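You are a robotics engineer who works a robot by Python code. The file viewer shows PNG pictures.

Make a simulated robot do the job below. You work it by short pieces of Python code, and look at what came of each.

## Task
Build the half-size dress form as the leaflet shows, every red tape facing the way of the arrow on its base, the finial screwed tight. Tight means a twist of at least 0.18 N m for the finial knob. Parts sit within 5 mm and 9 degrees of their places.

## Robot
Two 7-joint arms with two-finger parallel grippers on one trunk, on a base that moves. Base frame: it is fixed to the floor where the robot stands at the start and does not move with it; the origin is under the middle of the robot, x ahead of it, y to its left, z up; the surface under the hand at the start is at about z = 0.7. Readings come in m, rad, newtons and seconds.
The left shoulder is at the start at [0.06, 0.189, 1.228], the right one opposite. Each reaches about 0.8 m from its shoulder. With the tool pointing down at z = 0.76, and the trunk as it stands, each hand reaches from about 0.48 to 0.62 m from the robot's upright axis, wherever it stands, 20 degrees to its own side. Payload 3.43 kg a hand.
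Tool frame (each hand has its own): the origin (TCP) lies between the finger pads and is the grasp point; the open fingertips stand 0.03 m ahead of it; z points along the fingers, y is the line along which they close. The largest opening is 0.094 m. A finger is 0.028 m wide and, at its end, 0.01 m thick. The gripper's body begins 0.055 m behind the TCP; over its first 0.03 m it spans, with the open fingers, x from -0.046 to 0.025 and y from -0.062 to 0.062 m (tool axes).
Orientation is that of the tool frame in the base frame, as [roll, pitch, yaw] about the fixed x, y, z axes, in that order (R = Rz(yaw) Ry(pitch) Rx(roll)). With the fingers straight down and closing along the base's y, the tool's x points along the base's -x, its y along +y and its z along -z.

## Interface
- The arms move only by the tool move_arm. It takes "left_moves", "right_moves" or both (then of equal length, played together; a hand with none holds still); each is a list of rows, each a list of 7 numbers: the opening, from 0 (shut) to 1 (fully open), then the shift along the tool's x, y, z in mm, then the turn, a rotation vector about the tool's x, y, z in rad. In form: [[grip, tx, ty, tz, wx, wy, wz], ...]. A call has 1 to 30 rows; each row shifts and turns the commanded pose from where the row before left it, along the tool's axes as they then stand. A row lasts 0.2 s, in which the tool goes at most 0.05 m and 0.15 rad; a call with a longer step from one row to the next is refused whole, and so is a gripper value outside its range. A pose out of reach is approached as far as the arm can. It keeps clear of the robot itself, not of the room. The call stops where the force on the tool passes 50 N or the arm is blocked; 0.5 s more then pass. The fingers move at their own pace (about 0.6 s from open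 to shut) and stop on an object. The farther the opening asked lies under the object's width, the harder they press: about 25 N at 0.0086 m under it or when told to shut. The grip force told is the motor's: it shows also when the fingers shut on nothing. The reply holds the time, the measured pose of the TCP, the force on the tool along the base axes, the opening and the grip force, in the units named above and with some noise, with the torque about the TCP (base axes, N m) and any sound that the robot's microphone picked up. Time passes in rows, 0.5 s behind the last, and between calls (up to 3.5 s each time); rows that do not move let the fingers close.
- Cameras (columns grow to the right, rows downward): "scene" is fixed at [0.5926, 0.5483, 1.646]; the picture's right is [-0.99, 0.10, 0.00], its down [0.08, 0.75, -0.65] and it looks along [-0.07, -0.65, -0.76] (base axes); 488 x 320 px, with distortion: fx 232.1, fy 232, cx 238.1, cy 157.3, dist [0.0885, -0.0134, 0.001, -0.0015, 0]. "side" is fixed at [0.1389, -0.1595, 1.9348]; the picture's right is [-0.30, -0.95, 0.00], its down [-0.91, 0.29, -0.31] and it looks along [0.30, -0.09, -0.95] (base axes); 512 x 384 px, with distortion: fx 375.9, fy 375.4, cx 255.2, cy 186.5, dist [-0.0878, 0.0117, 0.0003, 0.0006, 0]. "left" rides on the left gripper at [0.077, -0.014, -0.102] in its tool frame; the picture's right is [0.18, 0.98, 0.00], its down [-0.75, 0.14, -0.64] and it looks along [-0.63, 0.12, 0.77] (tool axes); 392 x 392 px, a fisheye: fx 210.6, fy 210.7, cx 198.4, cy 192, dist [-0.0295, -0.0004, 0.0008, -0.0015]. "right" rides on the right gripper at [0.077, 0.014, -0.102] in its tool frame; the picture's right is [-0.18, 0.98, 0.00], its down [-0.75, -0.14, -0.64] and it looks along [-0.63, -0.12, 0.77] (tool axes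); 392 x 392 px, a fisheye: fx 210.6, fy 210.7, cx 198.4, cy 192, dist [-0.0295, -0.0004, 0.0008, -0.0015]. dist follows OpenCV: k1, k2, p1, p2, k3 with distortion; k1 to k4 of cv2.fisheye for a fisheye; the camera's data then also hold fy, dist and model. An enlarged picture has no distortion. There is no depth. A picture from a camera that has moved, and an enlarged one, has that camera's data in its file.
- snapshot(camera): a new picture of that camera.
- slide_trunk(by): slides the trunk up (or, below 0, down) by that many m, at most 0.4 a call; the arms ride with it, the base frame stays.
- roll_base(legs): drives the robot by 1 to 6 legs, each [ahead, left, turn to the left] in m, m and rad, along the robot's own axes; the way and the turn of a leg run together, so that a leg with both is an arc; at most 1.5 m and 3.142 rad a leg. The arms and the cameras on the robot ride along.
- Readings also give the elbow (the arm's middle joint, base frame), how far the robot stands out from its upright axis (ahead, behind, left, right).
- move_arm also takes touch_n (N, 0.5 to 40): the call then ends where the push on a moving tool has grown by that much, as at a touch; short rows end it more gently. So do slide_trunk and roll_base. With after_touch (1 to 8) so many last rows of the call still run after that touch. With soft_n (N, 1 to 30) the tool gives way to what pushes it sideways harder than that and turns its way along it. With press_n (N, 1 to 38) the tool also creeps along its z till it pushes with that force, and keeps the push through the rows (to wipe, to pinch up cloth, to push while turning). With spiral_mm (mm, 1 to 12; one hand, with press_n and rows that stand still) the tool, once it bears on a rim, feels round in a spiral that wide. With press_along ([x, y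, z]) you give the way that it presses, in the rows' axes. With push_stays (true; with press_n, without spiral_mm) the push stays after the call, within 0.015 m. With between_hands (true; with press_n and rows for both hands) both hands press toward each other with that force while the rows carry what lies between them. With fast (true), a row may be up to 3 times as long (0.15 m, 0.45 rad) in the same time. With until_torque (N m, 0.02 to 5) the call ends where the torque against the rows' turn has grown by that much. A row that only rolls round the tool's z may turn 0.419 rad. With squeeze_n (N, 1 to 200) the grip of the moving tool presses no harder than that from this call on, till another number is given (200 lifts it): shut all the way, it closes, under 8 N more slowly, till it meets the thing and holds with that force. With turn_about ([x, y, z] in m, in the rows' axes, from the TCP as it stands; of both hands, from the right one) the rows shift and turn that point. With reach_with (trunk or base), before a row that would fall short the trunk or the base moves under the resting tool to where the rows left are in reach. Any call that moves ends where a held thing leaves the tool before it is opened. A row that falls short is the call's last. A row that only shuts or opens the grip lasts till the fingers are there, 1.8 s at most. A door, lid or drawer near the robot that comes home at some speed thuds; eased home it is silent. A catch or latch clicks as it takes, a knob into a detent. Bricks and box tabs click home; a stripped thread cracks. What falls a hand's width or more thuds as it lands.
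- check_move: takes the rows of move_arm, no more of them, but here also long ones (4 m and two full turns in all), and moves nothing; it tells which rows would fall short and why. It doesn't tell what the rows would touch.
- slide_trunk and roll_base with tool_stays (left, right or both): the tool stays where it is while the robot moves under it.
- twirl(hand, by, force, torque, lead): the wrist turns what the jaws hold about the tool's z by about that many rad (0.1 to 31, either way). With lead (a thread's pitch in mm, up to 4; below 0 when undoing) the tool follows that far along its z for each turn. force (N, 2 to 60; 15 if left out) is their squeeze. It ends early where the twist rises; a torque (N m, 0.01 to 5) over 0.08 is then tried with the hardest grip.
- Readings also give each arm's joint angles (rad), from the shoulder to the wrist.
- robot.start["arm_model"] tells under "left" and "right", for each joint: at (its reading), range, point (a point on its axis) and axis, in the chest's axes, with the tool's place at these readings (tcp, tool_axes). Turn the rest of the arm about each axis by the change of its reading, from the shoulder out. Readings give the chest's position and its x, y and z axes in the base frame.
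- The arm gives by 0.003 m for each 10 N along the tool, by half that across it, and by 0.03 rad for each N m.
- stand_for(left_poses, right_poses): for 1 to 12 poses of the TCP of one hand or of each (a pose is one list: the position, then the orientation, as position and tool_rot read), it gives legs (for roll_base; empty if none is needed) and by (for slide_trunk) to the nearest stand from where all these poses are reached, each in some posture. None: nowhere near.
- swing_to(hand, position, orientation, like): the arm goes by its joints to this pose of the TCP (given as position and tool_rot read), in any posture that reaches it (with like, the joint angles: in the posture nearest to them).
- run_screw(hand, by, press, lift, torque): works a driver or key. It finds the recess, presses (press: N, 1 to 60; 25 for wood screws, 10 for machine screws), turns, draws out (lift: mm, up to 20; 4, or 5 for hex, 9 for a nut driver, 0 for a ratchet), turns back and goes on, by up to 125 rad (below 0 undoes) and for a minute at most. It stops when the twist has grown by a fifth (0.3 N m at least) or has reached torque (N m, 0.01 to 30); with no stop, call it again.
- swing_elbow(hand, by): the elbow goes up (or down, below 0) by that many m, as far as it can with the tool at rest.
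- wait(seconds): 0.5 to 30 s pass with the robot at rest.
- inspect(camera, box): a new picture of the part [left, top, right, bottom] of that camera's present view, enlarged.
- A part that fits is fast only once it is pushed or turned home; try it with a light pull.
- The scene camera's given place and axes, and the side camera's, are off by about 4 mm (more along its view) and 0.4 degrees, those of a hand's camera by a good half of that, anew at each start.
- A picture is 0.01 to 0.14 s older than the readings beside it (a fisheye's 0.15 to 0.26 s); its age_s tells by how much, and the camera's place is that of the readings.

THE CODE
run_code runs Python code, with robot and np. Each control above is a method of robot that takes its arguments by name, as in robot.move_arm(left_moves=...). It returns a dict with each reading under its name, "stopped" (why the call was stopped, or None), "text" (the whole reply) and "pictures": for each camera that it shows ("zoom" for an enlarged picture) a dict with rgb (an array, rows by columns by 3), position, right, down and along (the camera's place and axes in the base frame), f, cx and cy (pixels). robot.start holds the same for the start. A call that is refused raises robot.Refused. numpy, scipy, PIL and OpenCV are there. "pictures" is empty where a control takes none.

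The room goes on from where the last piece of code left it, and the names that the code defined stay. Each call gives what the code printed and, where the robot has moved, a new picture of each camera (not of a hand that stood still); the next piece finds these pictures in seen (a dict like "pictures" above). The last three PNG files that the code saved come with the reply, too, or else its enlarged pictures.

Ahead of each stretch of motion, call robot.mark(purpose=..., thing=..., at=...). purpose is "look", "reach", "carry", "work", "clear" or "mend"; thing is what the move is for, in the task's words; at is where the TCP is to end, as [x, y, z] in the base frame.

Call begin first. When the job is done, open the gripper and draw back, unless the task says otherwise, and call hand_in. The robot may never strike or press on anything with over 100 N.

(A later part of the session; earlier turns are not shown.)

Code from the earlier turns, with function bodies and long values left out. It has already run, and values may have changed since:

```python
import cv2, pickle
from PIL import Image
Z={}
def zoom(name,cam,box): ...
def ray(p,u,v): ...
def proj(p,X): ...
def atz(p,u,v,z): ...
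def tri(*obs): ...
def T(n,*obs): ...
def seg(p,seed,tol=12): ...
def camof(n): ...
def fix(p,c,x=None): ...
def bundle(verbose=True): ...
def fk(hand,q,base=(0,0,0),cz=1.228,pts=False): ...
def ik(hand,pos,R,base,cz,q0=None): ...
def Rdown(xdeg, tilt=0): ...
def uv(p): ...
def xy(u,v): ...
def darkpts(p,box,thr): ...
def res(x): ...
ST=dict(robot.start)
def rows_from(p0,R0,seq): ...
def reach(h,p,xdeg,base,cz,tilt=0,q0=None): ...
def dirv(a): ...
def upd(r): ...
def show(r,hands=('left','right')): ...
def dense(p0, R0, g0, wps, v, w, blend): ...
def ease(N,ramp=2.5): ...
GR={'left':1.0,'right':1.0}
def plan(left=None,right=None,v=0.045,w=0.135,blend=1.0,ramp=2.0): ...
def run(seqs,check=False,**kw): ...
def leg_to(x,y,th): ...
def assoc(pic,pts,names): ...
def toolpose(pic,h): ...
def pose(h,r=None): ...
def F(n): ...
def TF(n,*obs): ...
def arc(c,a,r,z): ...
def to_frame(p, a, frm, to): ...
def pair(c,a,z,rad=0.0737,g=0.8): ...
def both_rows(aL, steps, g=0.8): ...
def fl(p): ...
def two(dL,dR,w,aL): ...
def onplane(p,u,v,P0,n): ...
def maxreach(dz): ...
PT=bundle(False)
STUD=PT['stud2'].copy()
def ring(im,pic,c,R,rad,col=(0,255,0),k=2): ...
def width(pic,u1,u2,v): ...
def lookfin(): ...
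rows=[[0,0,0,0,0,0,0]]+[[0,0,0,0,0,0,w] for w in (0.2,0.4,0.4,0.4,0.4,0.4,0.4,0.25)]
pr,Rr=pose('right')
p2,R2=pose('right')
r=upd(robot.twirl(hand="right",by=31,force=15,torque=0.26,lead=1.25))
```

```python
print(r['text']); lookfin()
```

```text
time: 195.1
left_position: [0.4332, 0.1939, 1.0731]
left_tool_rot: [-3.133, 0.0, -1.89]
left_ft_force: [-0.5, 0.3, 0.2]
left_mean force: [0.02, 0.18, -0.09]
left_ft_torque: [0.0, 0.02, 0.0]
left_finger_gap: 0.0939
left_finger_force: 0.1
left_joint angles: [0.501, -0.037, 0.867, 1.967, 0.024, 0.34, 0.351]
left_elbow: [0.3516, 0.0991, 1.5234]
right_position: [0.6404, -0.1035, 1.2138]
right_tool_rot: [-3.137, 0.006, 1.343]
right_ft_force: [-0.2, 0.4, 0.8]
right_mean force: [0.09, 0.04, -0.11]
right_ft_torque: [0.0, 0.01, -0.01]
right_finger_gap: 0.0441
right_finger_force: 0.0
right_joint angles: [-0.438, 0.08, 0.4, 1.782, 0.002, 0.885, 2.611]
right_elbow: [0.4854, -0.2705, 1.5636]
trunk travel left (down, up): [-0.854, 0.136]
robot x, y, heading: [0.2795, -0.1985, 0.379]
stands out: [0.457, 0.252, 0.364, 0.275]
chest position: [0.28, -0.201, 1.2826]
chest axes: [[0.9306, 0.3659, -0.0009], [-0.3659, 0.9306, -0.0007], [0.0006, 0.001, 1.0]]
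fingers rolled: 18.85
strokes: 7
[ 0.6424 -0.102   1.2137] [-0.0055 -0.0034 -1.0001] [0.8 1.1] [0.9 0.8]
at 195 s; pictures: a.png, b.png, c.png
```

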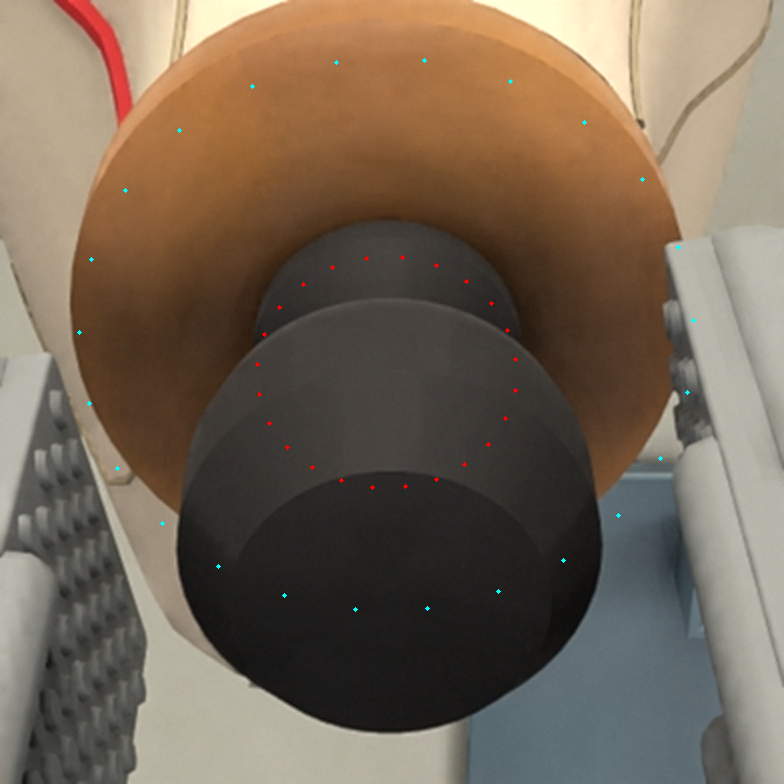

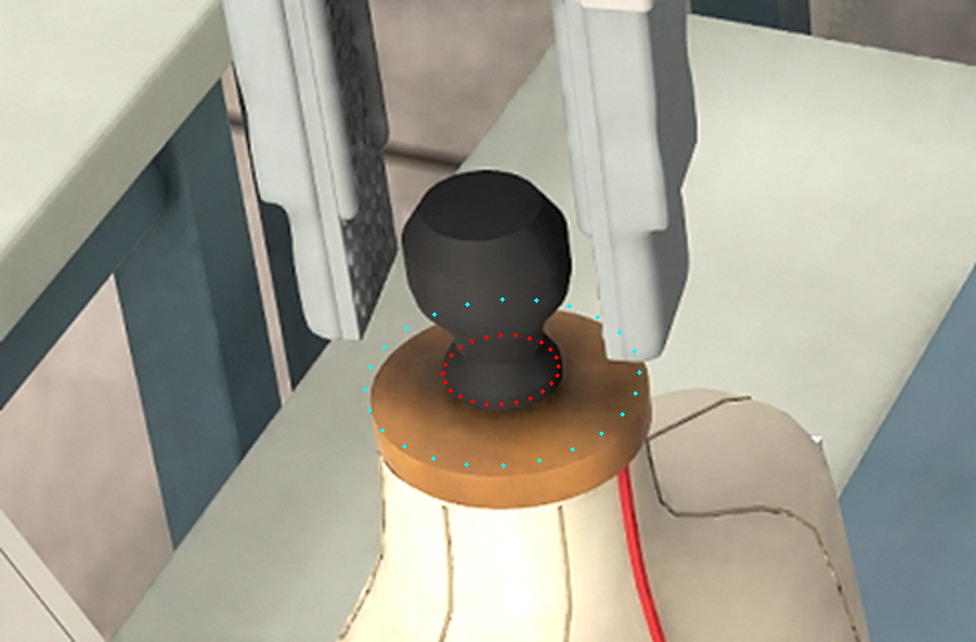

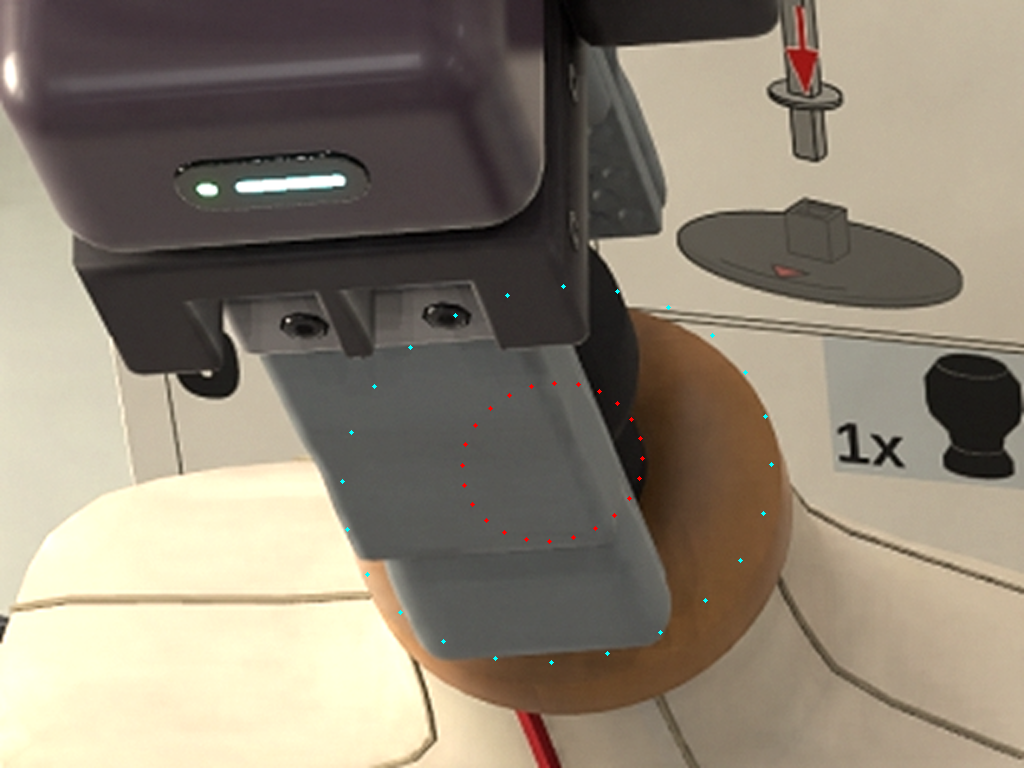

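```python
r=upd(robot.twirl(hand="right",by=16,force=15,torque=0.26,lead=1.25)); show(r,['right'])
```

```text
t 225.4 stopped: the twist at the wrist rose to the torque asked for
right [ 0.6422 -0.1011  1.2123] xhead -96.9 z [-0.0012 -0.0049 -1.    ] F [0.4, -1.1, -1.0] T [0.01, -0.01, 0.02] gap 0.0438 0.0 q [-0.44  0.08  0.41  1.78 -0.    0.88 -0.63]
  > fingers rolled: 3.857
  > strokes: 4
  > stopped: the twist at the wrist rose to the torque asked for
base [0.2795, -0.1985, 0.379] chest [0.2799, -0.201, 1.2826]
at 225 s; pictures: scene, right, side
```

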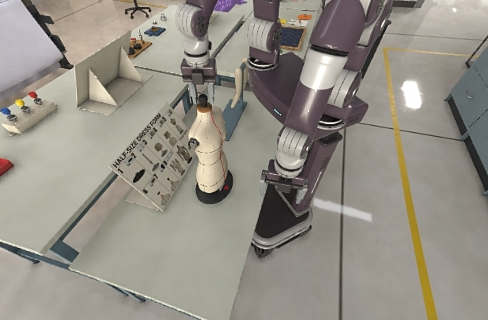

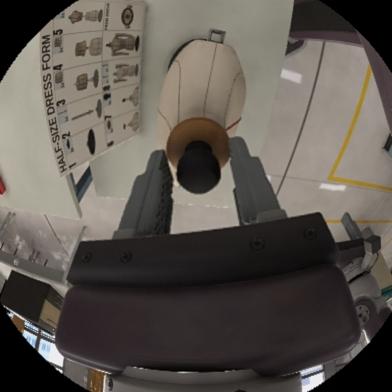

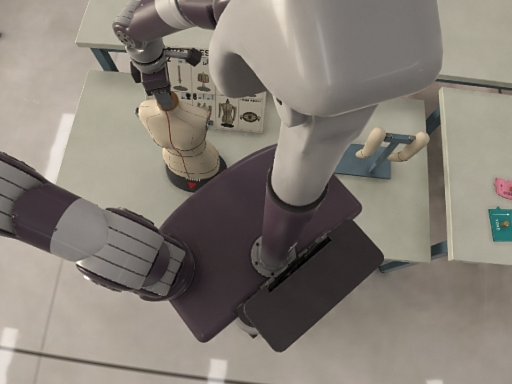

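```python
zoom('k1_right','right',[130,15,280,200]); zoom('k1_scene','scene',[170,90,250,210]); zoom('k1_side','side',[128,92,238,197])
Image.fromarray(cv2.resize(Z['k1_right']['rgb'],None,fx=2,fy=2,interpolation=cv2.INTER_CUBIC)).save('a.png')
zoom('k2_scene','scene',[175,125,245,210])
Image.fromarray(cv2.resize(Z['k2_scene']['rgb'],None,fx=2,fy=2,interpolation=cv2.INTER_CUBIC)).save('b.png')
Image.fromarray(cv2.resize(Z['k1_side']['rgb'],None,fx=2,fy=2,interpolation=cv2.INTER_CUBIC)).save('c.png')
print(proj(F('k2_scene'),[PT['atip'],PT['al'],PT['ar'],PT['sockB']])*2, proj(F('k1_side'),[PT['atip'],PT['al'],PT['ar'],PT['sockA'],PT['sockB']])*2)
```

```text
[[629.8838 478.3241]
 [587.1186 487.5106]
 [608.229  446.866 ]
 [359.9886 130.0297]] [[575.063  708.0653]
 [552.1677 658.8342]
 [617.1475 669.6515]
 [718.1154 224.4054]
 [180.3043 139.1248]]
at 225 s; pictures: a.png, b.png, c.png
```

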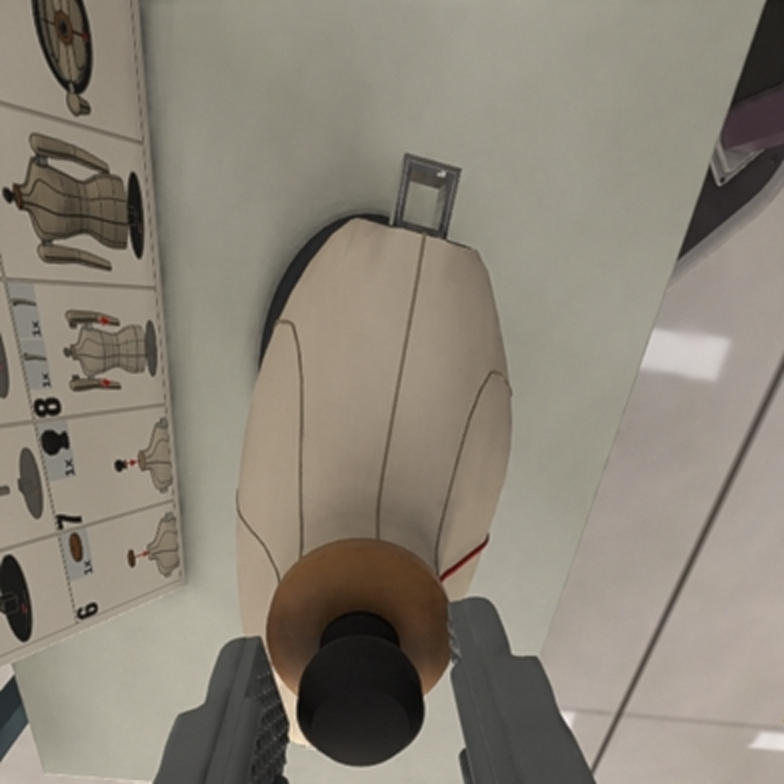

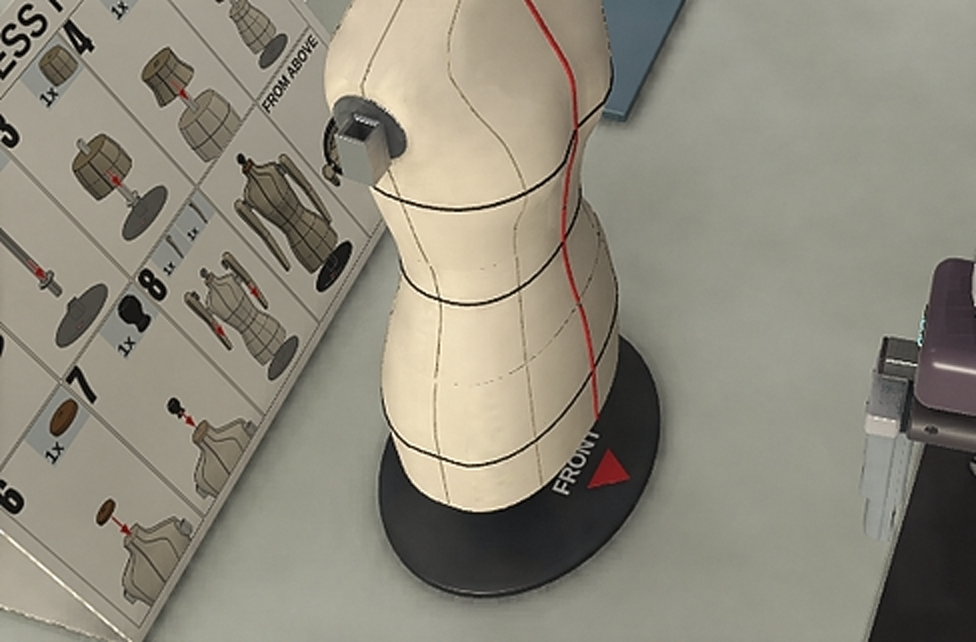

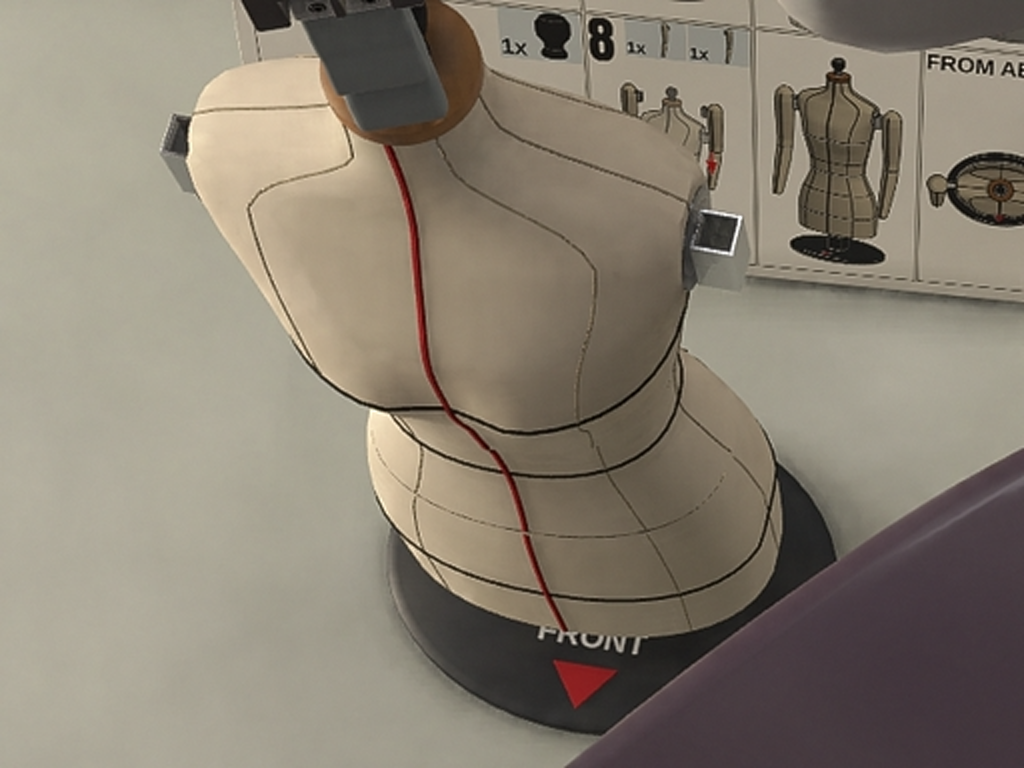

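```python
SA=TF('sockA',('k1_right',426/2,196/2),('k1_side',716/2,232/2)); SB=TF('sockB',('k2_scene',358.5/2,130/2),('k1_side',177/2,137/2)); print(fl(SA),fl(SB))
for u,v in [(278,142),(361,208)]: print('deck',uv(atz(fix(seen['side'],'side'),u,v,1.18)))
def TR(a): return Rdown(a-23.7)
def P3(u,v,z): return np.r_[xy(u,v),z]
pr,Rr=pose('right'); GR['right']=0.465
A_top=TF('armA top',('arms_side',170,85),('arms_scene',198,92)); B_top=TF('armB top',('arms_side',438,108),('arms_scene',231,40))
robot.mark(purpose="reach",thing="arm",at=[float(A_top[0]),float(A_top[1]),1.005])
Rw=[(pr+Rr@[0.06,0,0]+[0,0,0.012],Rr,0.62,0.025),(P3(0.76,-0.07,1.19),TR(280),0.62),(P3(0.765,-0.26,1.12),TR(274),0.62),([*A_top[:2],1.085],TR(270),0.62),([*A_top[:2],1.058],TR(270),0.62,0.02)]
s=plan(right=Rw); r=run(s,check=True)
if 'every row' in r['text']: r=run(s)
```

```text
sockA [ 0.5959 -0.1854  1.0868] [0.1 0.1]
sockB [ 0.6881 -0.0142  1.0887] [0.1 0.1]
[ 4.  96.5] [  0.3 -97.9]
deck [ 0.542 -0.102]
deck [ 0.4107 -0.2875]
armA top [ 0.4745 -0.621   1.0095] [0.4 0.4]
armB top [ 0.4256 -0.737   1.0075] [0.9 0.9]
19 rows: every row is in reach
t 230.3 stopped: None
right [ 0.4753 -0.6196  1.0562] xhead -114.0 z [ 0.0051  0.0076 -1.    ] F [-0.6, -0.1, 0.1] T [-0.02, 0.03, 0.05] gap 0.0587 0.0 q [ 1.68  0.16  0.73  1.99  0.02  0.27 -2.48]
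  > right joints allow a turn about the tool's z of: [5.411, -0.524]
base [0.2795, -0.1985, 0.379] chest [0.2786, -0.2028, 1.285]
at 230 s; pictures: scene, right, side
```

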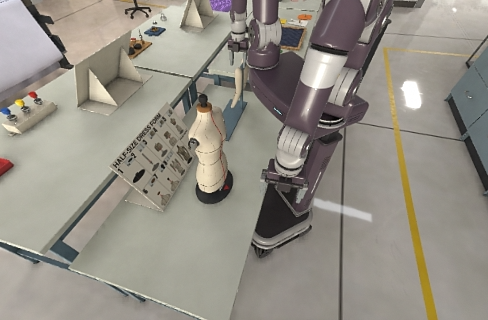

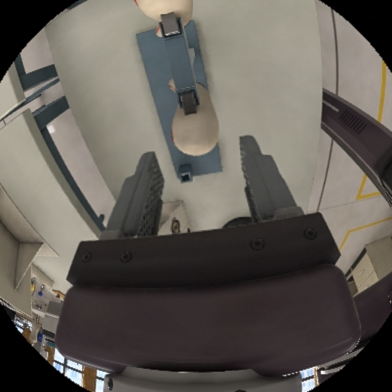

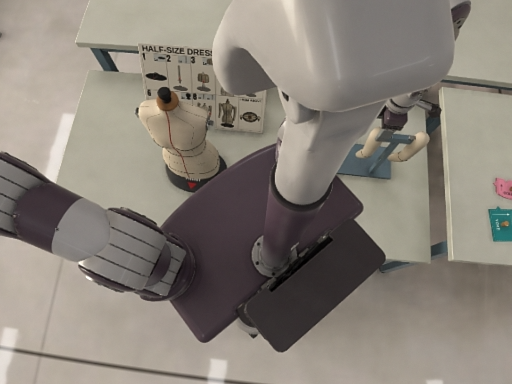

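```python
zoom('aA_right','right',[150,75,240,165]); zoom('aB_right','right',[135,0,205,70]); zoom('a_side','side',[358,115,432,170]); zoom('a_scene','scene',[218,48,268,88]); pr,Rr=pose('right'); print(pr,Rr[:,2])
Image.fromarray(cv2.resize(np.hstack([Z['aA_right']['rgb'],Z['aB_right']['rgb']]),None,fx=2,fy=2,interpolation=cv2.INTER_CUBIC)).save('a.png')
Image.fromarray(cv2.resize(Z['a_side']['rgb'],None,fx=2,fy=2,interpolation=cv2.INTER_CUBIC)).save('b.png')
Image.fromarray(cv2.resize(Z['a_scene']['rgb'],None,fx=2,fy=2,interpolation=cv2.INTER_CUBIC)).save('c.png')
```

```text
[ 0.4751 -0.6189  1.0568] [ 0.0032  0.0066 -1.    ]
at 230 s; pictures: a.png, b.png, c.png
```

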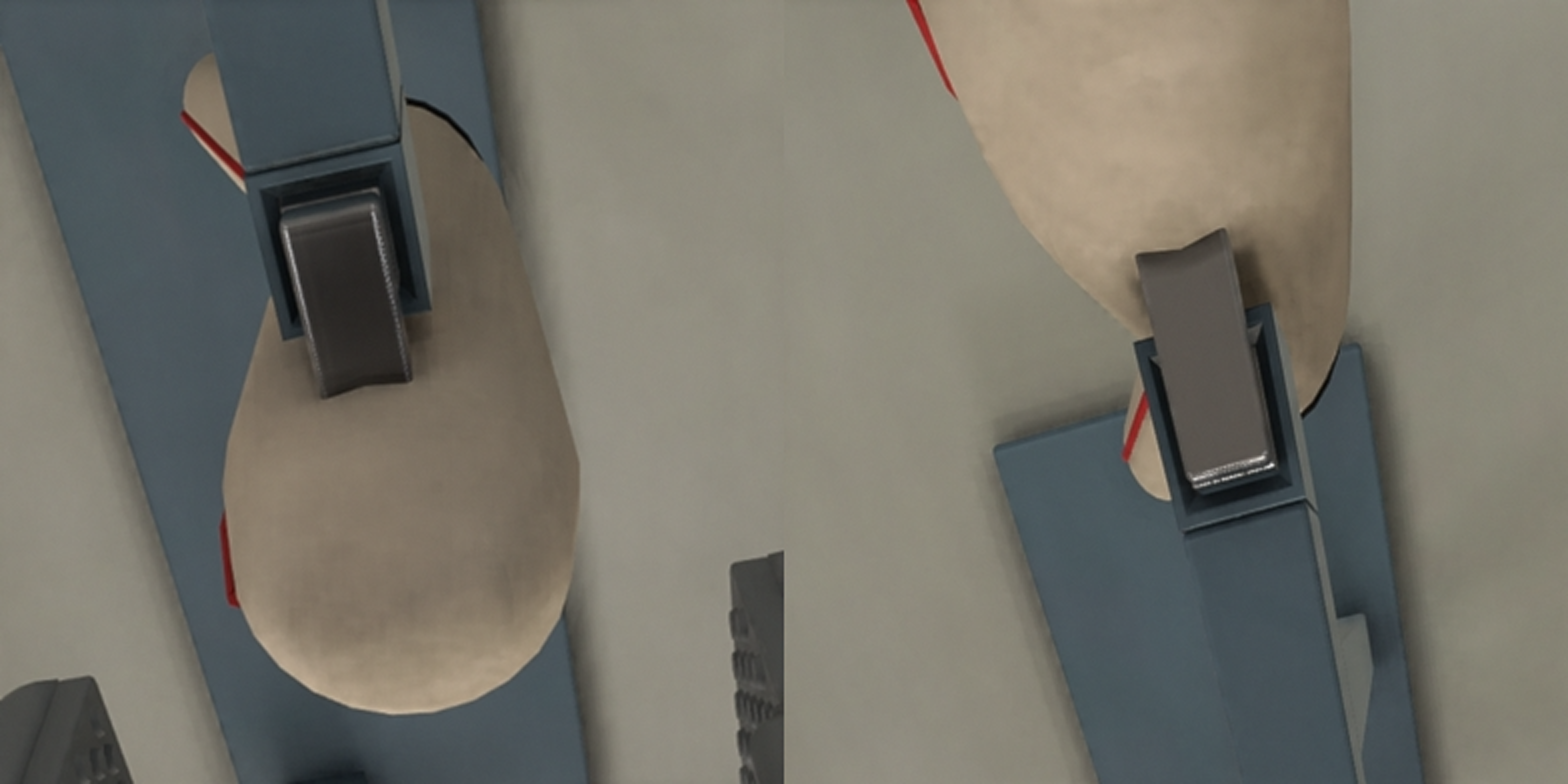

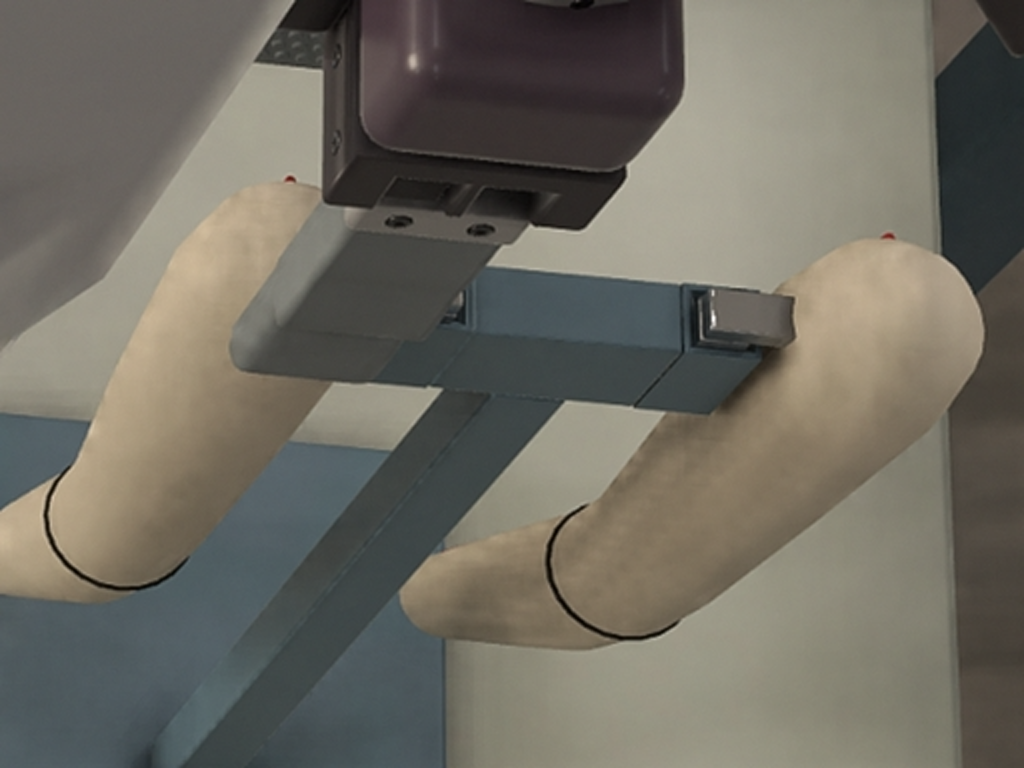

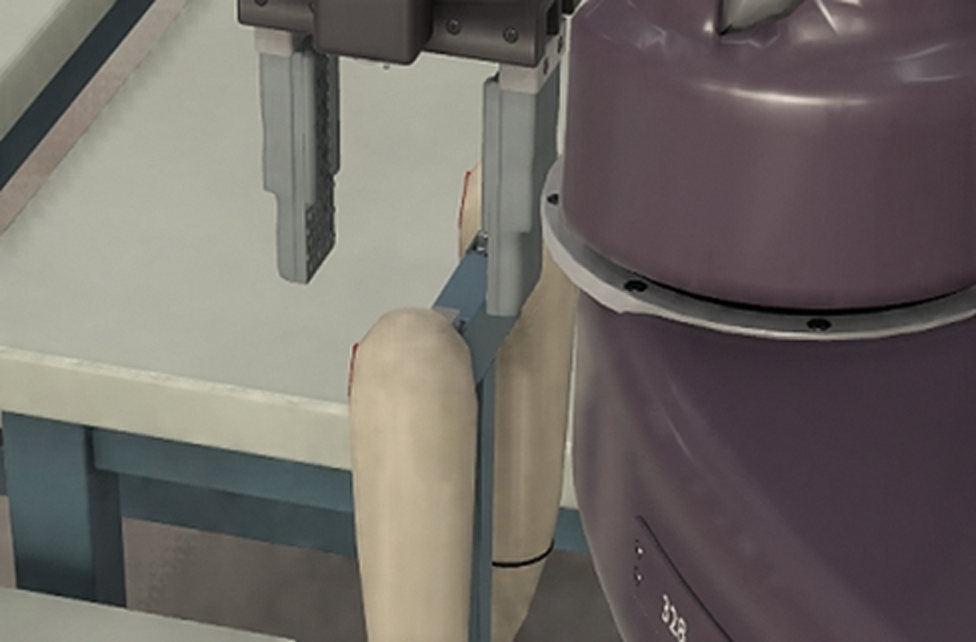

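```python
def h2(u,v): return (u/2-.25,v/2-.25)
b1=TF('sB++',('aB_right',*h2(1183-784,532)),('a_side',*h2(682,284))); b2=TF('sB+-',('aB_right',*h2(1308-784,500)),('a_side',*h2(683,349))); b3=TF('sB--',('aB_right',*h2(1270-784,303)),('a_side',*h2(756,358)))
q1=TF('pegB',('aB_right',*h2(1190-784,476)),('a_side',*h2(712,290))); q2=TF('pegB',('aB_right',*h2(1270-784,456)),('a_side',*h2(713,331)))
ra=TF('redA',('aA_right',*h2(232,603)),('a_side',*h2(290,180)),('a_scene',*h2(356,345)))
zs_=np.mean([b1[2],b2[2],b3[2]]); zp=(q1[2]+q2[2])/2; print(zs_,zp)
CA=np.array([uv(atz(F('aA_right'),*h2(u,v),zs_)) for u,v in [(245,176),(402,143),(431,308),(283,340)]]); print('sockA',CA,CA.mean(0))
CB=np.array([uv(atz(F('aB_right'),*h2(u-784,v),zs_)) for u,v in [(1134,343),(1270,303),(1308,500),(1183,532)]]); print('sockB',CB,CB.mean(0))
PA=np.array([uv(atz(F('aA_right'),*h2(u,v),zp)) for u,v in [(281,214),(381,194),(412,380),(324,399)]]); print('bracketA',PA)
PB=np.array([uv(atz(F('aB_right'),*h2(u-784,v),zp)) for u,v in [(1137,254),(1226,229),(1275,470),(1192,488)]]); print('bracketB',PB)
for z in (0.985,0.99,0.995): print(z,[uv(atz(F('aA_right'),*h2(u,v),z)) for u,v in [(224,490),(581,475),(400,714)]])
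print(uv(ra),uv(A_top),uv(B_top),uv(pr))
```

```text
sB++ [ 0.4472 -0.7045  0.9933] [0.8 0.8]
sB+- [ 0.4332 -0.6981  0.9937] [0.7 0.7]
sB-- [ 0.4272 -0.7131  0.9914] [0.5 0.5]
pegB [ 0.4427 -0.7072  0.9976] [1. 1.]
pegB [ 0.4341 -0.7034  0.9976] [1. 1.]
redA [ 0.4914 -0.6329  1.0002] [0.9 0.7 0.2]
0.9928142846220128 0.997614824645692
sockA [[ 0.6934 -0.4215]
 [ 0.6777 -0.4214]
 [ 0.6778 -0.4059]
 [ 0.6936 -0.4057]] [ 0.6856 -0.4136]
sockB [[ 0.6936 -0.4806]
 [ 0.678  -0.4806]
 [ 0.6777 -0.4646]
 [ 0.6932 -0.4647]] [ 0.6856 -0.4727]
bracketA [[ 0.6902 -0.4186]
 [ 0.6804 -0.4185]
 [ 0.6808 -0.4007]
 [ 0.6902 -0.4006]]
bracketB [[ 0.6904 -0.4857]
 [ 0.6808 -0.4856]
 [ 0.6806 -0.4675]
 [ 0.6903 -0.4678]]
0.985 [array([ 0.7056, -0.3883]), array([ 0.6646, -0.3822]), array([ 0.6914, -0.3552])]
0.99 [array([ 0.7045, -0.3902]), array([ 0.6647, -0.3843]), array([ 0.6907, -0.3581])]
0.995 [array([ 0.7035, -0.3922]), array([ 0.6649, -0.3864]), array([ 0.6901, -0.361 ])]
[ 0.7043 -0.382 ] [ 0.6841 -0.3779] [ 0.686  -0.5038] [ 0.6838 -0.3757]
at 230 s; pictures: none, as the robot has not moved
```

```python
GA=P3(0.6853,-0.381,1.000)
s=plan(right=[(GA+[0,0,0.03],TR(270),0.6),(GA,TR(270),0.56)],v=0.018); r=run(s)
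pr,Rr=pose('right'); print(uv(pr),pr[2],Rr[:,2])
if np.linalg.norm(uv(pr)-uv(GA))<0.002:
    r=upd(robot.move_arm(right_moves=[[0.0,0,0,0,0,0,0]])); GR['right']=0; show(r,['right'])
```

```text
t 232.0 stopped: None
right [ 0.4724 -0.6245  0.9999] xhead -113.7 z [ 0.0005 -0.0002 -1.    ] F [0.3, 0.8, 0.5] T [0.0, -0.03, 0.0] gap 0.0533 0.1 q [ 1.69  0.33  0.81  1.88 -0.    0.12 -2.47]
  > right joints allow a turn about the tool's z of: [5.411, -3.316]
base [0.2795, -0.1985, 0.379] chest [0.2786, -0.203, 1.285]
[ 0.6848 -0.3822] 0.9991212122084502 [ 0.0004  0.0017 -1.    ]
t 232.9 stopped: None
right [ 0.4728 -0.6247  1.0001] xhead -113.8 z [-0.0015  0.0006 -1.    ] F [-0.7, 0.8, 0.4] T [0.05, 0.0, -0.04] gap 0.0418 25.0 q [ 1.69  0.33  0.81  1.88 -0.01  0.13 -2.46]
  > right joints allow a turn about the tool's z of: [5.411, -3.316]
base [0.2795, -0.1985, 0.379] chest [0.2786, -0.2029, 1.285]
at 233 s; pictures: scene, right, side
```

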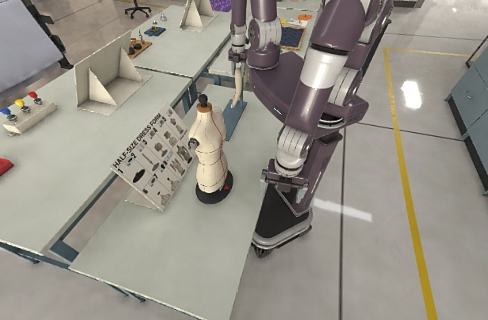

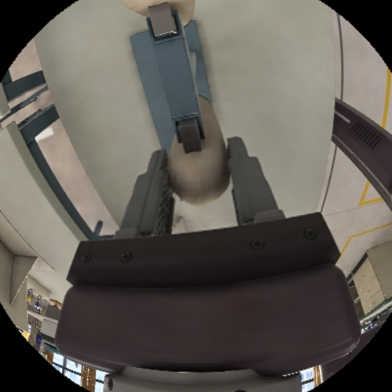

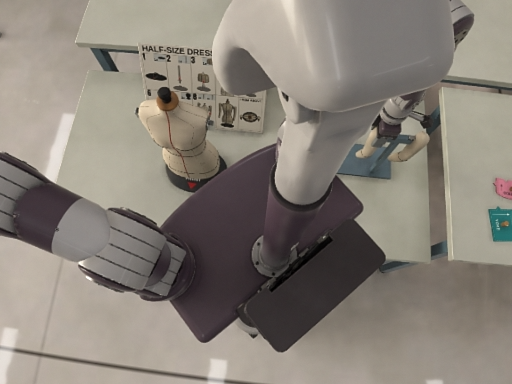

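```python
zoom('b0_right','right',[150,100,240,190]); PA0=pose('right'); pr,Rr=PA0
CFR=151.7; TA_=np.r_[SA[:2]-0.0345*dirv(CFR-90),1.136]; print(uv(TA_))
robot.mark(purpose="carry",thing="arm",at=[float(TA_[0]),float(TA_[1]),1.095])
r=run({'right':[(pr+[0,0,z],Rr,0) for z in np.linspace(0.005,0.04,8)]},touch_n=9)
if not r['stopped']:
    Rw=[(P3(0.69,-0.37,1.075),TR(268),0),(P3(0.76,-0.29,1.125),TR(238),0),(P3(0.78,-0.15,1.15),TR(185),0),(P3(0.735,-0.045,1.148),TR(132),0),(np.r_[SA[:2]-0.075*dirv(CFR-90)-0.02*dirv(CFR),1.142],Rdown(CFR-84),0),(TA_,Rdown(CFR-90),0,0.015)]
    s=plan(right=Rw,w=0.14); print(np.array([np.r_[uv(x[0]),x[0][2]] for x in s['right']])[[0,1,2,3,-5,-4,-3,-2,-1]]); r=run(s,check=True)
    if 'every row' in r['text']: r=run(s)
```

```text
[0.6174 0.0354]
t 234.9 stopped: None
right [ 0.4739 -0.6254  1.0385] xhead -113.8 z [-0.0023 -0.0012 -1.    ] F [-0.5, 0.2, -0.6] T [0.0, -0.02, 0.01] gap 0.0418 24.6 q [ 1.69  0.22  0.75  1.95 -0.01  0.22 -2.46]
  > right joints allow a turn about the tool's z of: [5.411, -0.524]
base [0.2795, -0.1985, 0.379] chest [0.2785, -0.2028, 1.285]
[[ 0.6864 -0.3778  1.0494]
 [ 0.6955 -0.3651  1.0708]
 [ 0.7114 -0.3455  1.0903]
 [ 0.73   -0.3242  1.1036]
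 [ 0.6375 -0.0043  1.1417]
 [ 0.6284  0.0078  1.1399]
 [ 0.6229  0.0216  1.138 ]
 [ 0.6188  0.0319  1.1365]
 [ 0.6174  0.0354  1.136 ]]
28 rows: every row is in reach
t 241.5 stopped: None
right [ 0.5773 -0.2161  1.136 ] xhead 62.1 z [-0.0019 -0.0001 -1.    ] F [-0.1, -0.2, -0.6] T [0.01, 0.02, 0.01] gap 0.0418 25.0 q [-0.3  -0.16  0.61  2.25  0.    0.43  2.73]
  > right joints allow a turn about the tool's z of: [0.175, -5.76]
base [0.2795, -0.1985, 0.379] chest [0.2795, -0.2009, 1.2882]
at 242 s; pictures: scene, right, side, 380_zoom.png
```

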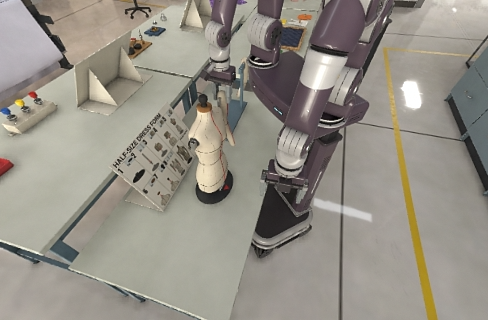

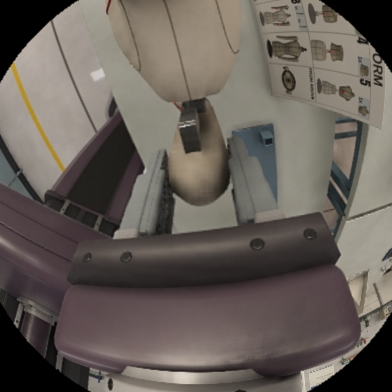

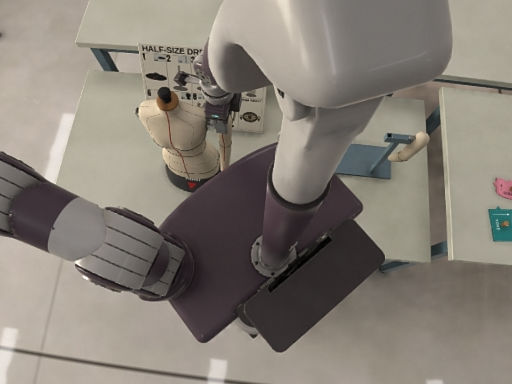

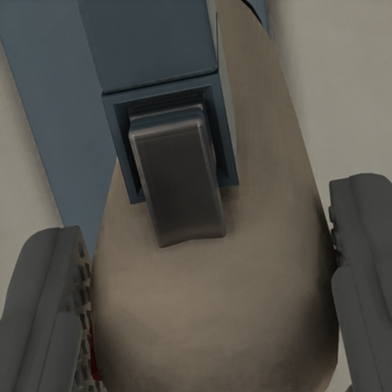

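```python
zoom('b1_right','right',[160,88,225,158]); zoom('b_side','side',[192,95,248,140]); zoom('b_scene','scene',[200,80,245,125]); pr,Rr=pose('right'); print(pr,Rr[:,2])
Image.fromarray(cv2.resize(np.clip(Z['b1_right']['rgb']*1.4,0,255).astype(np.uint8),None,fx=2,fy=2,interpolation=cv2.INTER_CUBIC)).save('a.png')
Image.fromarray(cv2.resize(Z['b_side']['rgb'],None,fx=2,fy=2,interpolation=cv2.INTER_CUBIC)).save('b.png')
Image.fromarray(cv2.resize(Z['b_scene']['rgb'],None,fx=2,fy=2,interpolation=cv2.INTER_CUBIC)).save('c.png')
p0,R0=PA0
rs=np.array([R0.T@(atz(F('b0_right'),u,v,zs_)-p0) for u,v in [(103,94),(219,72),(240,184),(131,205)]]); print('rack socket in tool',rs,rs.mean(0))
bk=np.array([R0.T@(atz(F('b0_right'),u,v,zp)-p0) for u,v in [(129,133),(206,118),(226,236),(162,249)]]); print('bracket in tool',bk)
print('socket in tool now',Rr.T@(SA-pr))
Rs=Rdown(CFR-90); print(proj(F('b1_right'),[SA+Rs@[a*.0078,b*.0078,0] for a,b in[(1,-1),(1,1),(-1,1),(-1,-1)]])*2)
```

```text
[ 0.5781 -0.2156  1.1358] [-0.0006 -0.0006 -1.    ]
rack socket in tool [[ 0.0424 -0.0072  0.0064]
 [ 0.0423  0.008   0.0064]
 [ 0.0268  0.0081  0.0064]
 [ 0.0265 -0.0075  0.0064]] [0.0345 0.0004 0.0064]
bracket in tool [[ 0.0385 -0.0043  0.0016]
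 [ 0.0386  0.0056  0.0016]
 [ 0.0218  0.0052  0.0016]
 [ 0.0215 -0.0039  0.0016]]
socket in tool now [0.0351 0.0017 0.0489]
[[266.9216 136.0256]
 [490.3695  92.0909]
 [526.0357 321.8366]
 [316.9543 360.1682]]
at 242 s; pictures: a.png, b.png, c.png
```

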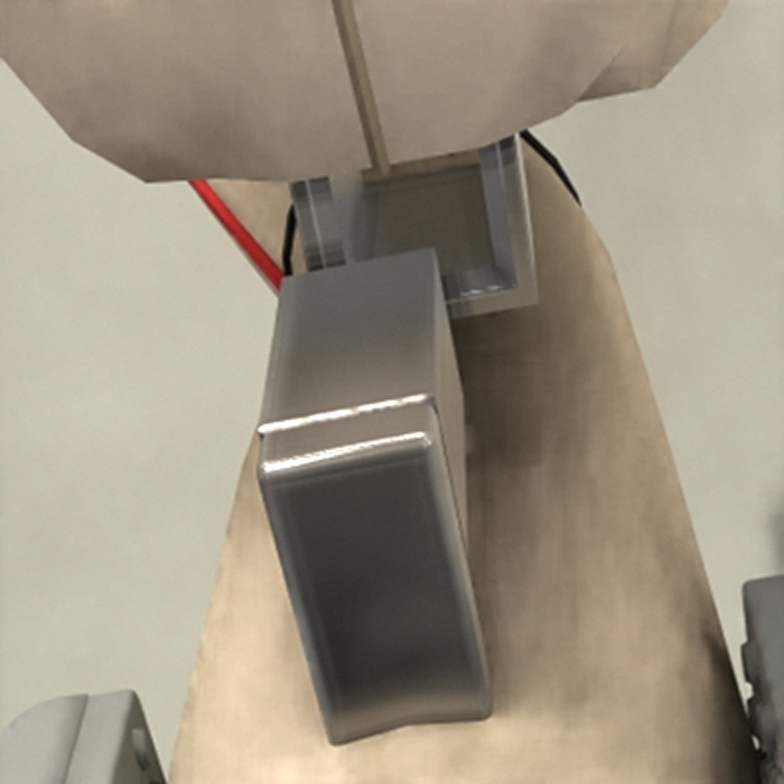

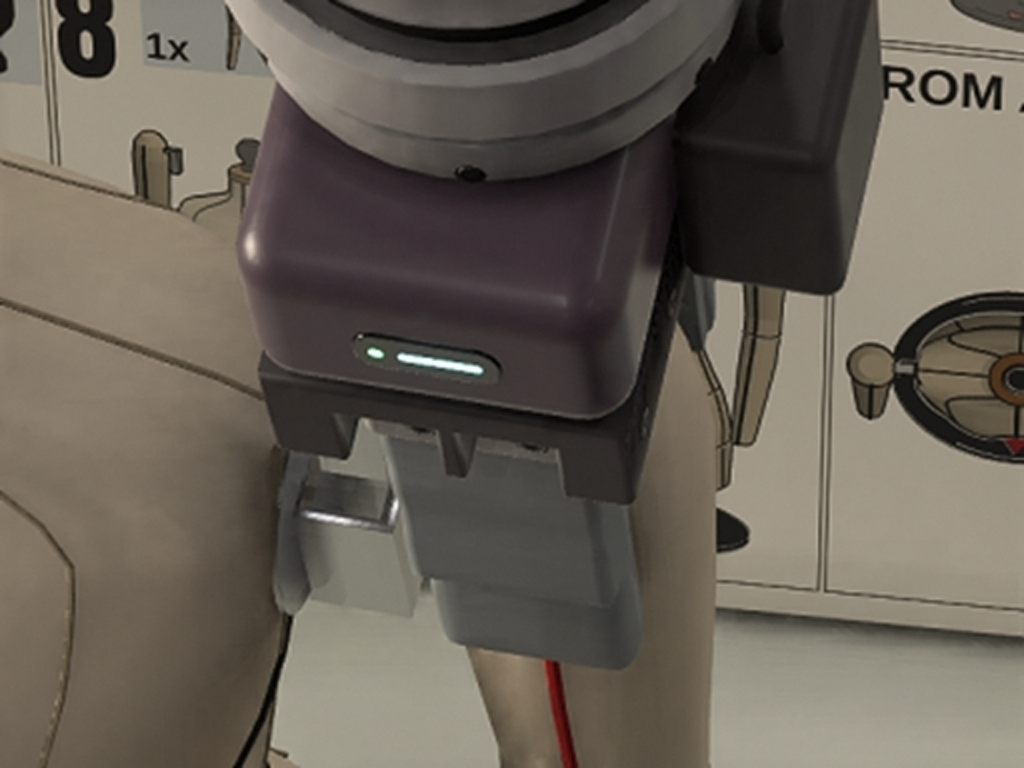

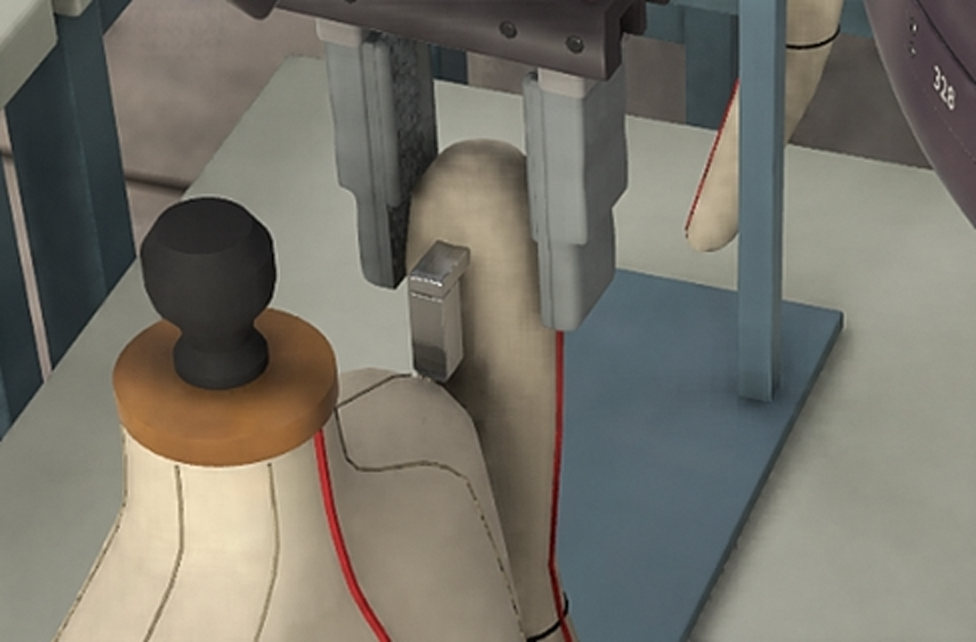

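```python
X=onplane(F('b1_right'),*h2(360,265),pr+Rr@[.0386,0,0],Rr[:,0]); print('peg bottom',Rr.T@(X-pr))
c=Rr.T@(atz(F('b1_right'),*h2(537,303),1.0875)-pr); print('socket corner',c,c+[.0078,-.0078,0])
cor=Rr@[0.0021,0.0021,0]; cor[2]=0
seq=[(pr+cor*k+[0,0,-z],Rr,0) for k,z in [(0.4,0.002),(0.8,0.005),(1,0.009)]]+[(pr+cor+[0,0,-z],Rr,0) for z in np.linspace(0.013,0.049,10)]
r=run({'right':seq},touch_n=4)
p2,R2=pose('right'); print(p2,R2[:,2],pr[2]-p2[2],Rr.T@(p2-pr))
```

```text
peg bottom [0.0386 0.0001 0.0314]
socket corner [0.0287 0.0104 0.0482] [0.0365 0.0026 0.0482]
t 244.6 stopped: stopped in row 13 (right hand): the force on the tool changed by as much as was asked; the commanded pose now lies on the row's line, as far along as the tool got
right [ 0.5808 -0.2177  1.0952] xhead 61.9 z [-0.0028 -0.0019 -1.    ] F [0.2, 1.1, -1.0] T [0.03, -0.01, -0.03] gap 0.0418 25.0 q [-0.29 -0.02  0.69  2.22  0.    0.26  2.72]
  > right joints allow a turn about the tool's z of: [0.175, -5.76]
  > stopped in row 13 (right hand): the force on the tool changed by as much as was asked; the commanded pose now lies on the row's line, as far along as the tool got
base [0.2795, -0.1985, 0.379] chest [0.2796, -0.2001, 1.2908]
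[ 0.5818 -0.2163  1.0945] [-0.0016 -0.002  -1.    ] 0.04127916961517908 [0.0012 0.0037 0.0413]
at 245 s; pictures: scene, right, side
```

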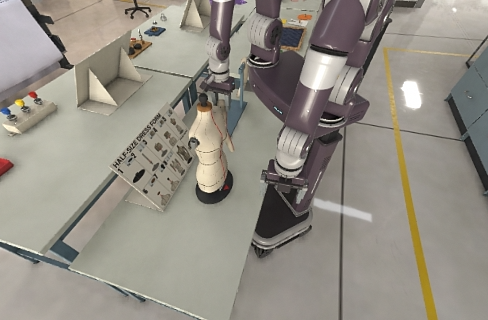

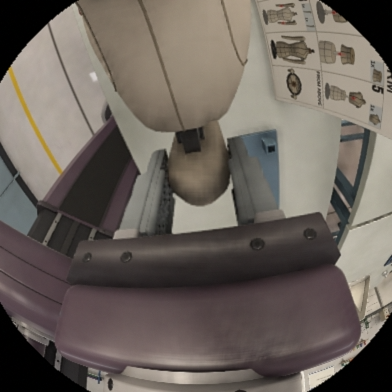

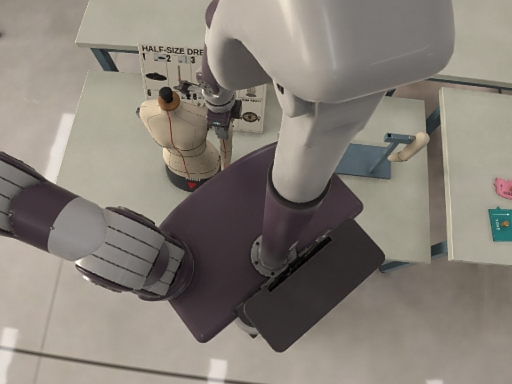

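```python
zoom('b2_right','right',[150,100,240,190]); zoom('b_side','side',[192,95,248,140]); zoom('b_scene','scene',[190,85,250,150])
Image.fromarray(np.hstack([Z['b0_right']['rgb'],Z['b2_right']['rgb']])).save('a.png')
Image.fromarray(Z['b_side']['rgb']).save('b.png')
Image.fromarray(Z['b_scene']['rgb']).save('c.png')
```

```text
at 245 s; pictures: a.png, b.png, c.png
```

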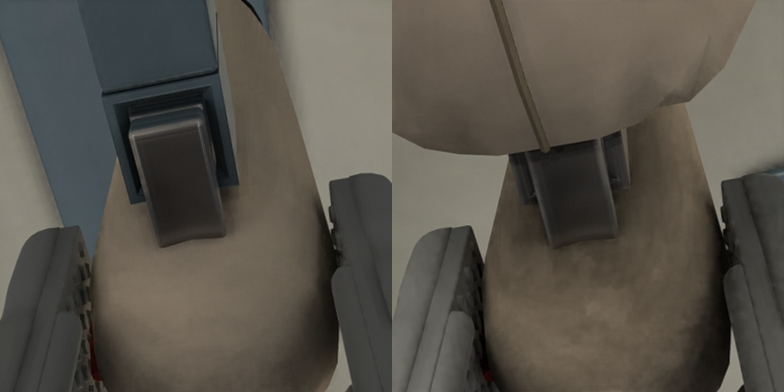

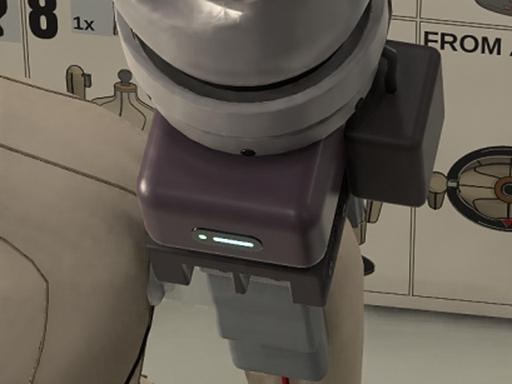

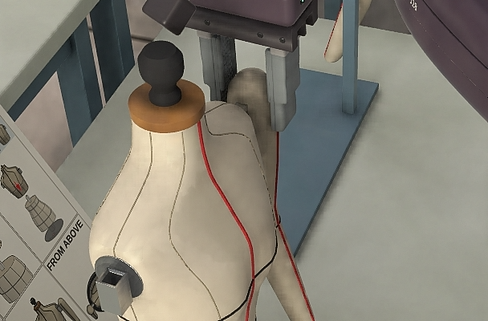

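```python
pr,Rr=pose('right'); GB=P3(0.6856,-0.5054,1.000)
robot.mark(purpose="clear",thing="arm",at=[float(x) for x in pr+Rr@[-0.05,0,0]+[0,0,0.04]])
r=upd(robot.move_arm(right_moves=[[0.62,0,0,0,0,0,0]])); GR['right']=0.62
pr,Rr=pose('right')
robot.mark(purpose="reach",thing="second arm",at=[float(x) for x in GB])
Rw=[(pr+Rr@[-0.045,0,0]+[0,0,0.045],Rr,0.62,0.022),(P3(0.75,-0.08,1.14),TR(88),0.62),(P3(0.77,-0.28,1.11),TR(90),0.62),(GB+[0,0,0.085],TR(90),0.64),(GB+[0,0,0.003],TR(90),0.62,0.018)]
s=plan(right=Rw,blend=0.9,ramp=2.5); print(np.array([np.r_[uv(x[0]),x[0][2]] for x in s['right']])); r=run(s,check=True)
if 'every row' in r['text']: r=run(s)
```

```text
[[ 0.6195  0.0324  1.0974]
 [ 0.6188  0.0235  1.1063]
 [ 0.6178  0.0086  1.1213]
 [ 0.623  -0.0071  1.1338]
 [ 0.6468 -0.0253  1.1394]
 [ 0.6842 -0.0453  1.1398]
 [ 0.7215 -0.0659  1.1397]
 [ 0.7463 -0.0949  1.1373]
 [ 0.7554 -0.1341  1.1319]
 [ 0.7597 -0.1766  1.1255]
 [ 0.7639 -0.219   1.1191]
 [ 0.7664 -0.2613  1.113 ]
 [ 0.7604 -0.3025  1.1076]
 [ 0.7465 -0.3428  1.103 ]
 [ 0.7314 -0.383   1.0986]
 [ 0.7164 -0.4232  1.0941]
 [ 0.7014 -0.4633  1.0897]
 [ 0.6899 -0.4939  1.0821]
 [ 0.6856 -0.5054  1.0686]
 [ 0.6856 -0.5054  1.0513]
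 [ 0.6856 -0.5054  1.0341]
 [ 0.6856 -0.5054  1.0168]
 [ 0.6856 -0.5054  1.0065]
 [ 0.6856 -0.5054  1.003 ]]
24 rows: every row is in reach
t 251.4 stopped: None
right [ 0.4223 -0.7381  1.0003] xhead 65.9 z [ 0.0026  0.0043 -1.    ] F [0.0, 0.8, 0.4] T [-0.04, 0.0, -0.03] gap 0.0583 0.0 q [1.9  0.63 0.57 1.58 0.   0.36 0.46]
  > right joints allow a turn about the tool's z of: [2.443, -3.316]
base [0.2795, -0.1985, 0.379] chest [0.2783, -0.2042, 1.2944]
at 251 s; pictures: scene, right, side
```

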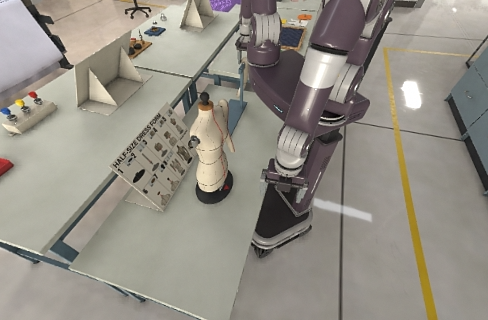

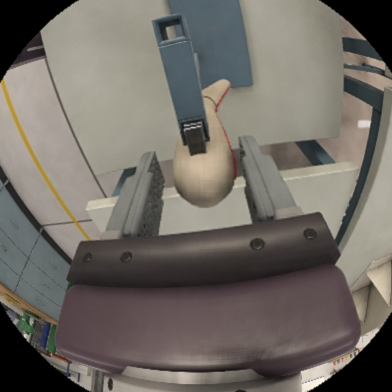

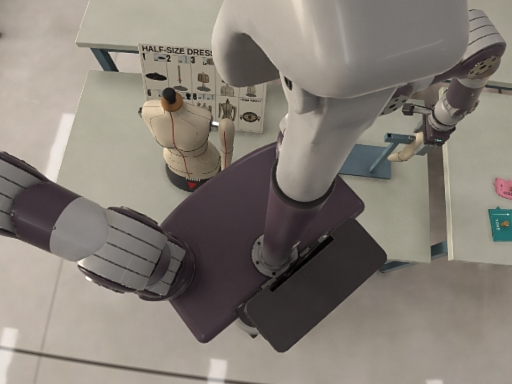

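```python
zoom('c0_right','right',[150,100,240,190]); zoom('l_side','side',[128,80,245,170]); zoom('l_scene','scene',[175,88,245,165]); pr,Rr=pose('right'); print(uv(pr),pr[2],Rr[:,2],Rr.T@(GB-pr))
Image.fromarray(Z['c0_right']['rgb']).save('a.png')
Image.fromarray(cv2.resize(Z['l_side']['rgb'],None,fx=2,fy=2,interpolation=cv2.INTER_CUBIC)).save('b.png')
Image.fromarray(cv2.resize(Z['l_scene']['rgb'],None,fx=2,fy=2,interpolation=cv2.INTER_CUBIC)).save('c.png')
print(proj(F('l_side'),[SB,PT['tape2'],[*STUD[:2],1.206]])*2,proj(F('l_scene'),[SB,PT['tape2'],[*STUD[:2],1.206]])*2)
```

```text
[ 0.6817 -0.5051] 1.0004960936685654 [ 0.0001  0.0046 -1.    ] [-0.0003  0.0039  0.0005]
[[ 94.9848 262.8943]
 [336.5012 264.9714]
 [321.0561  97.6921]] [[344.8111 450.9617]
 [490.4452 182.6908]
 [424.8481  67.7617]]
at 251 s; pictures: a.png, b.png, c.png
```

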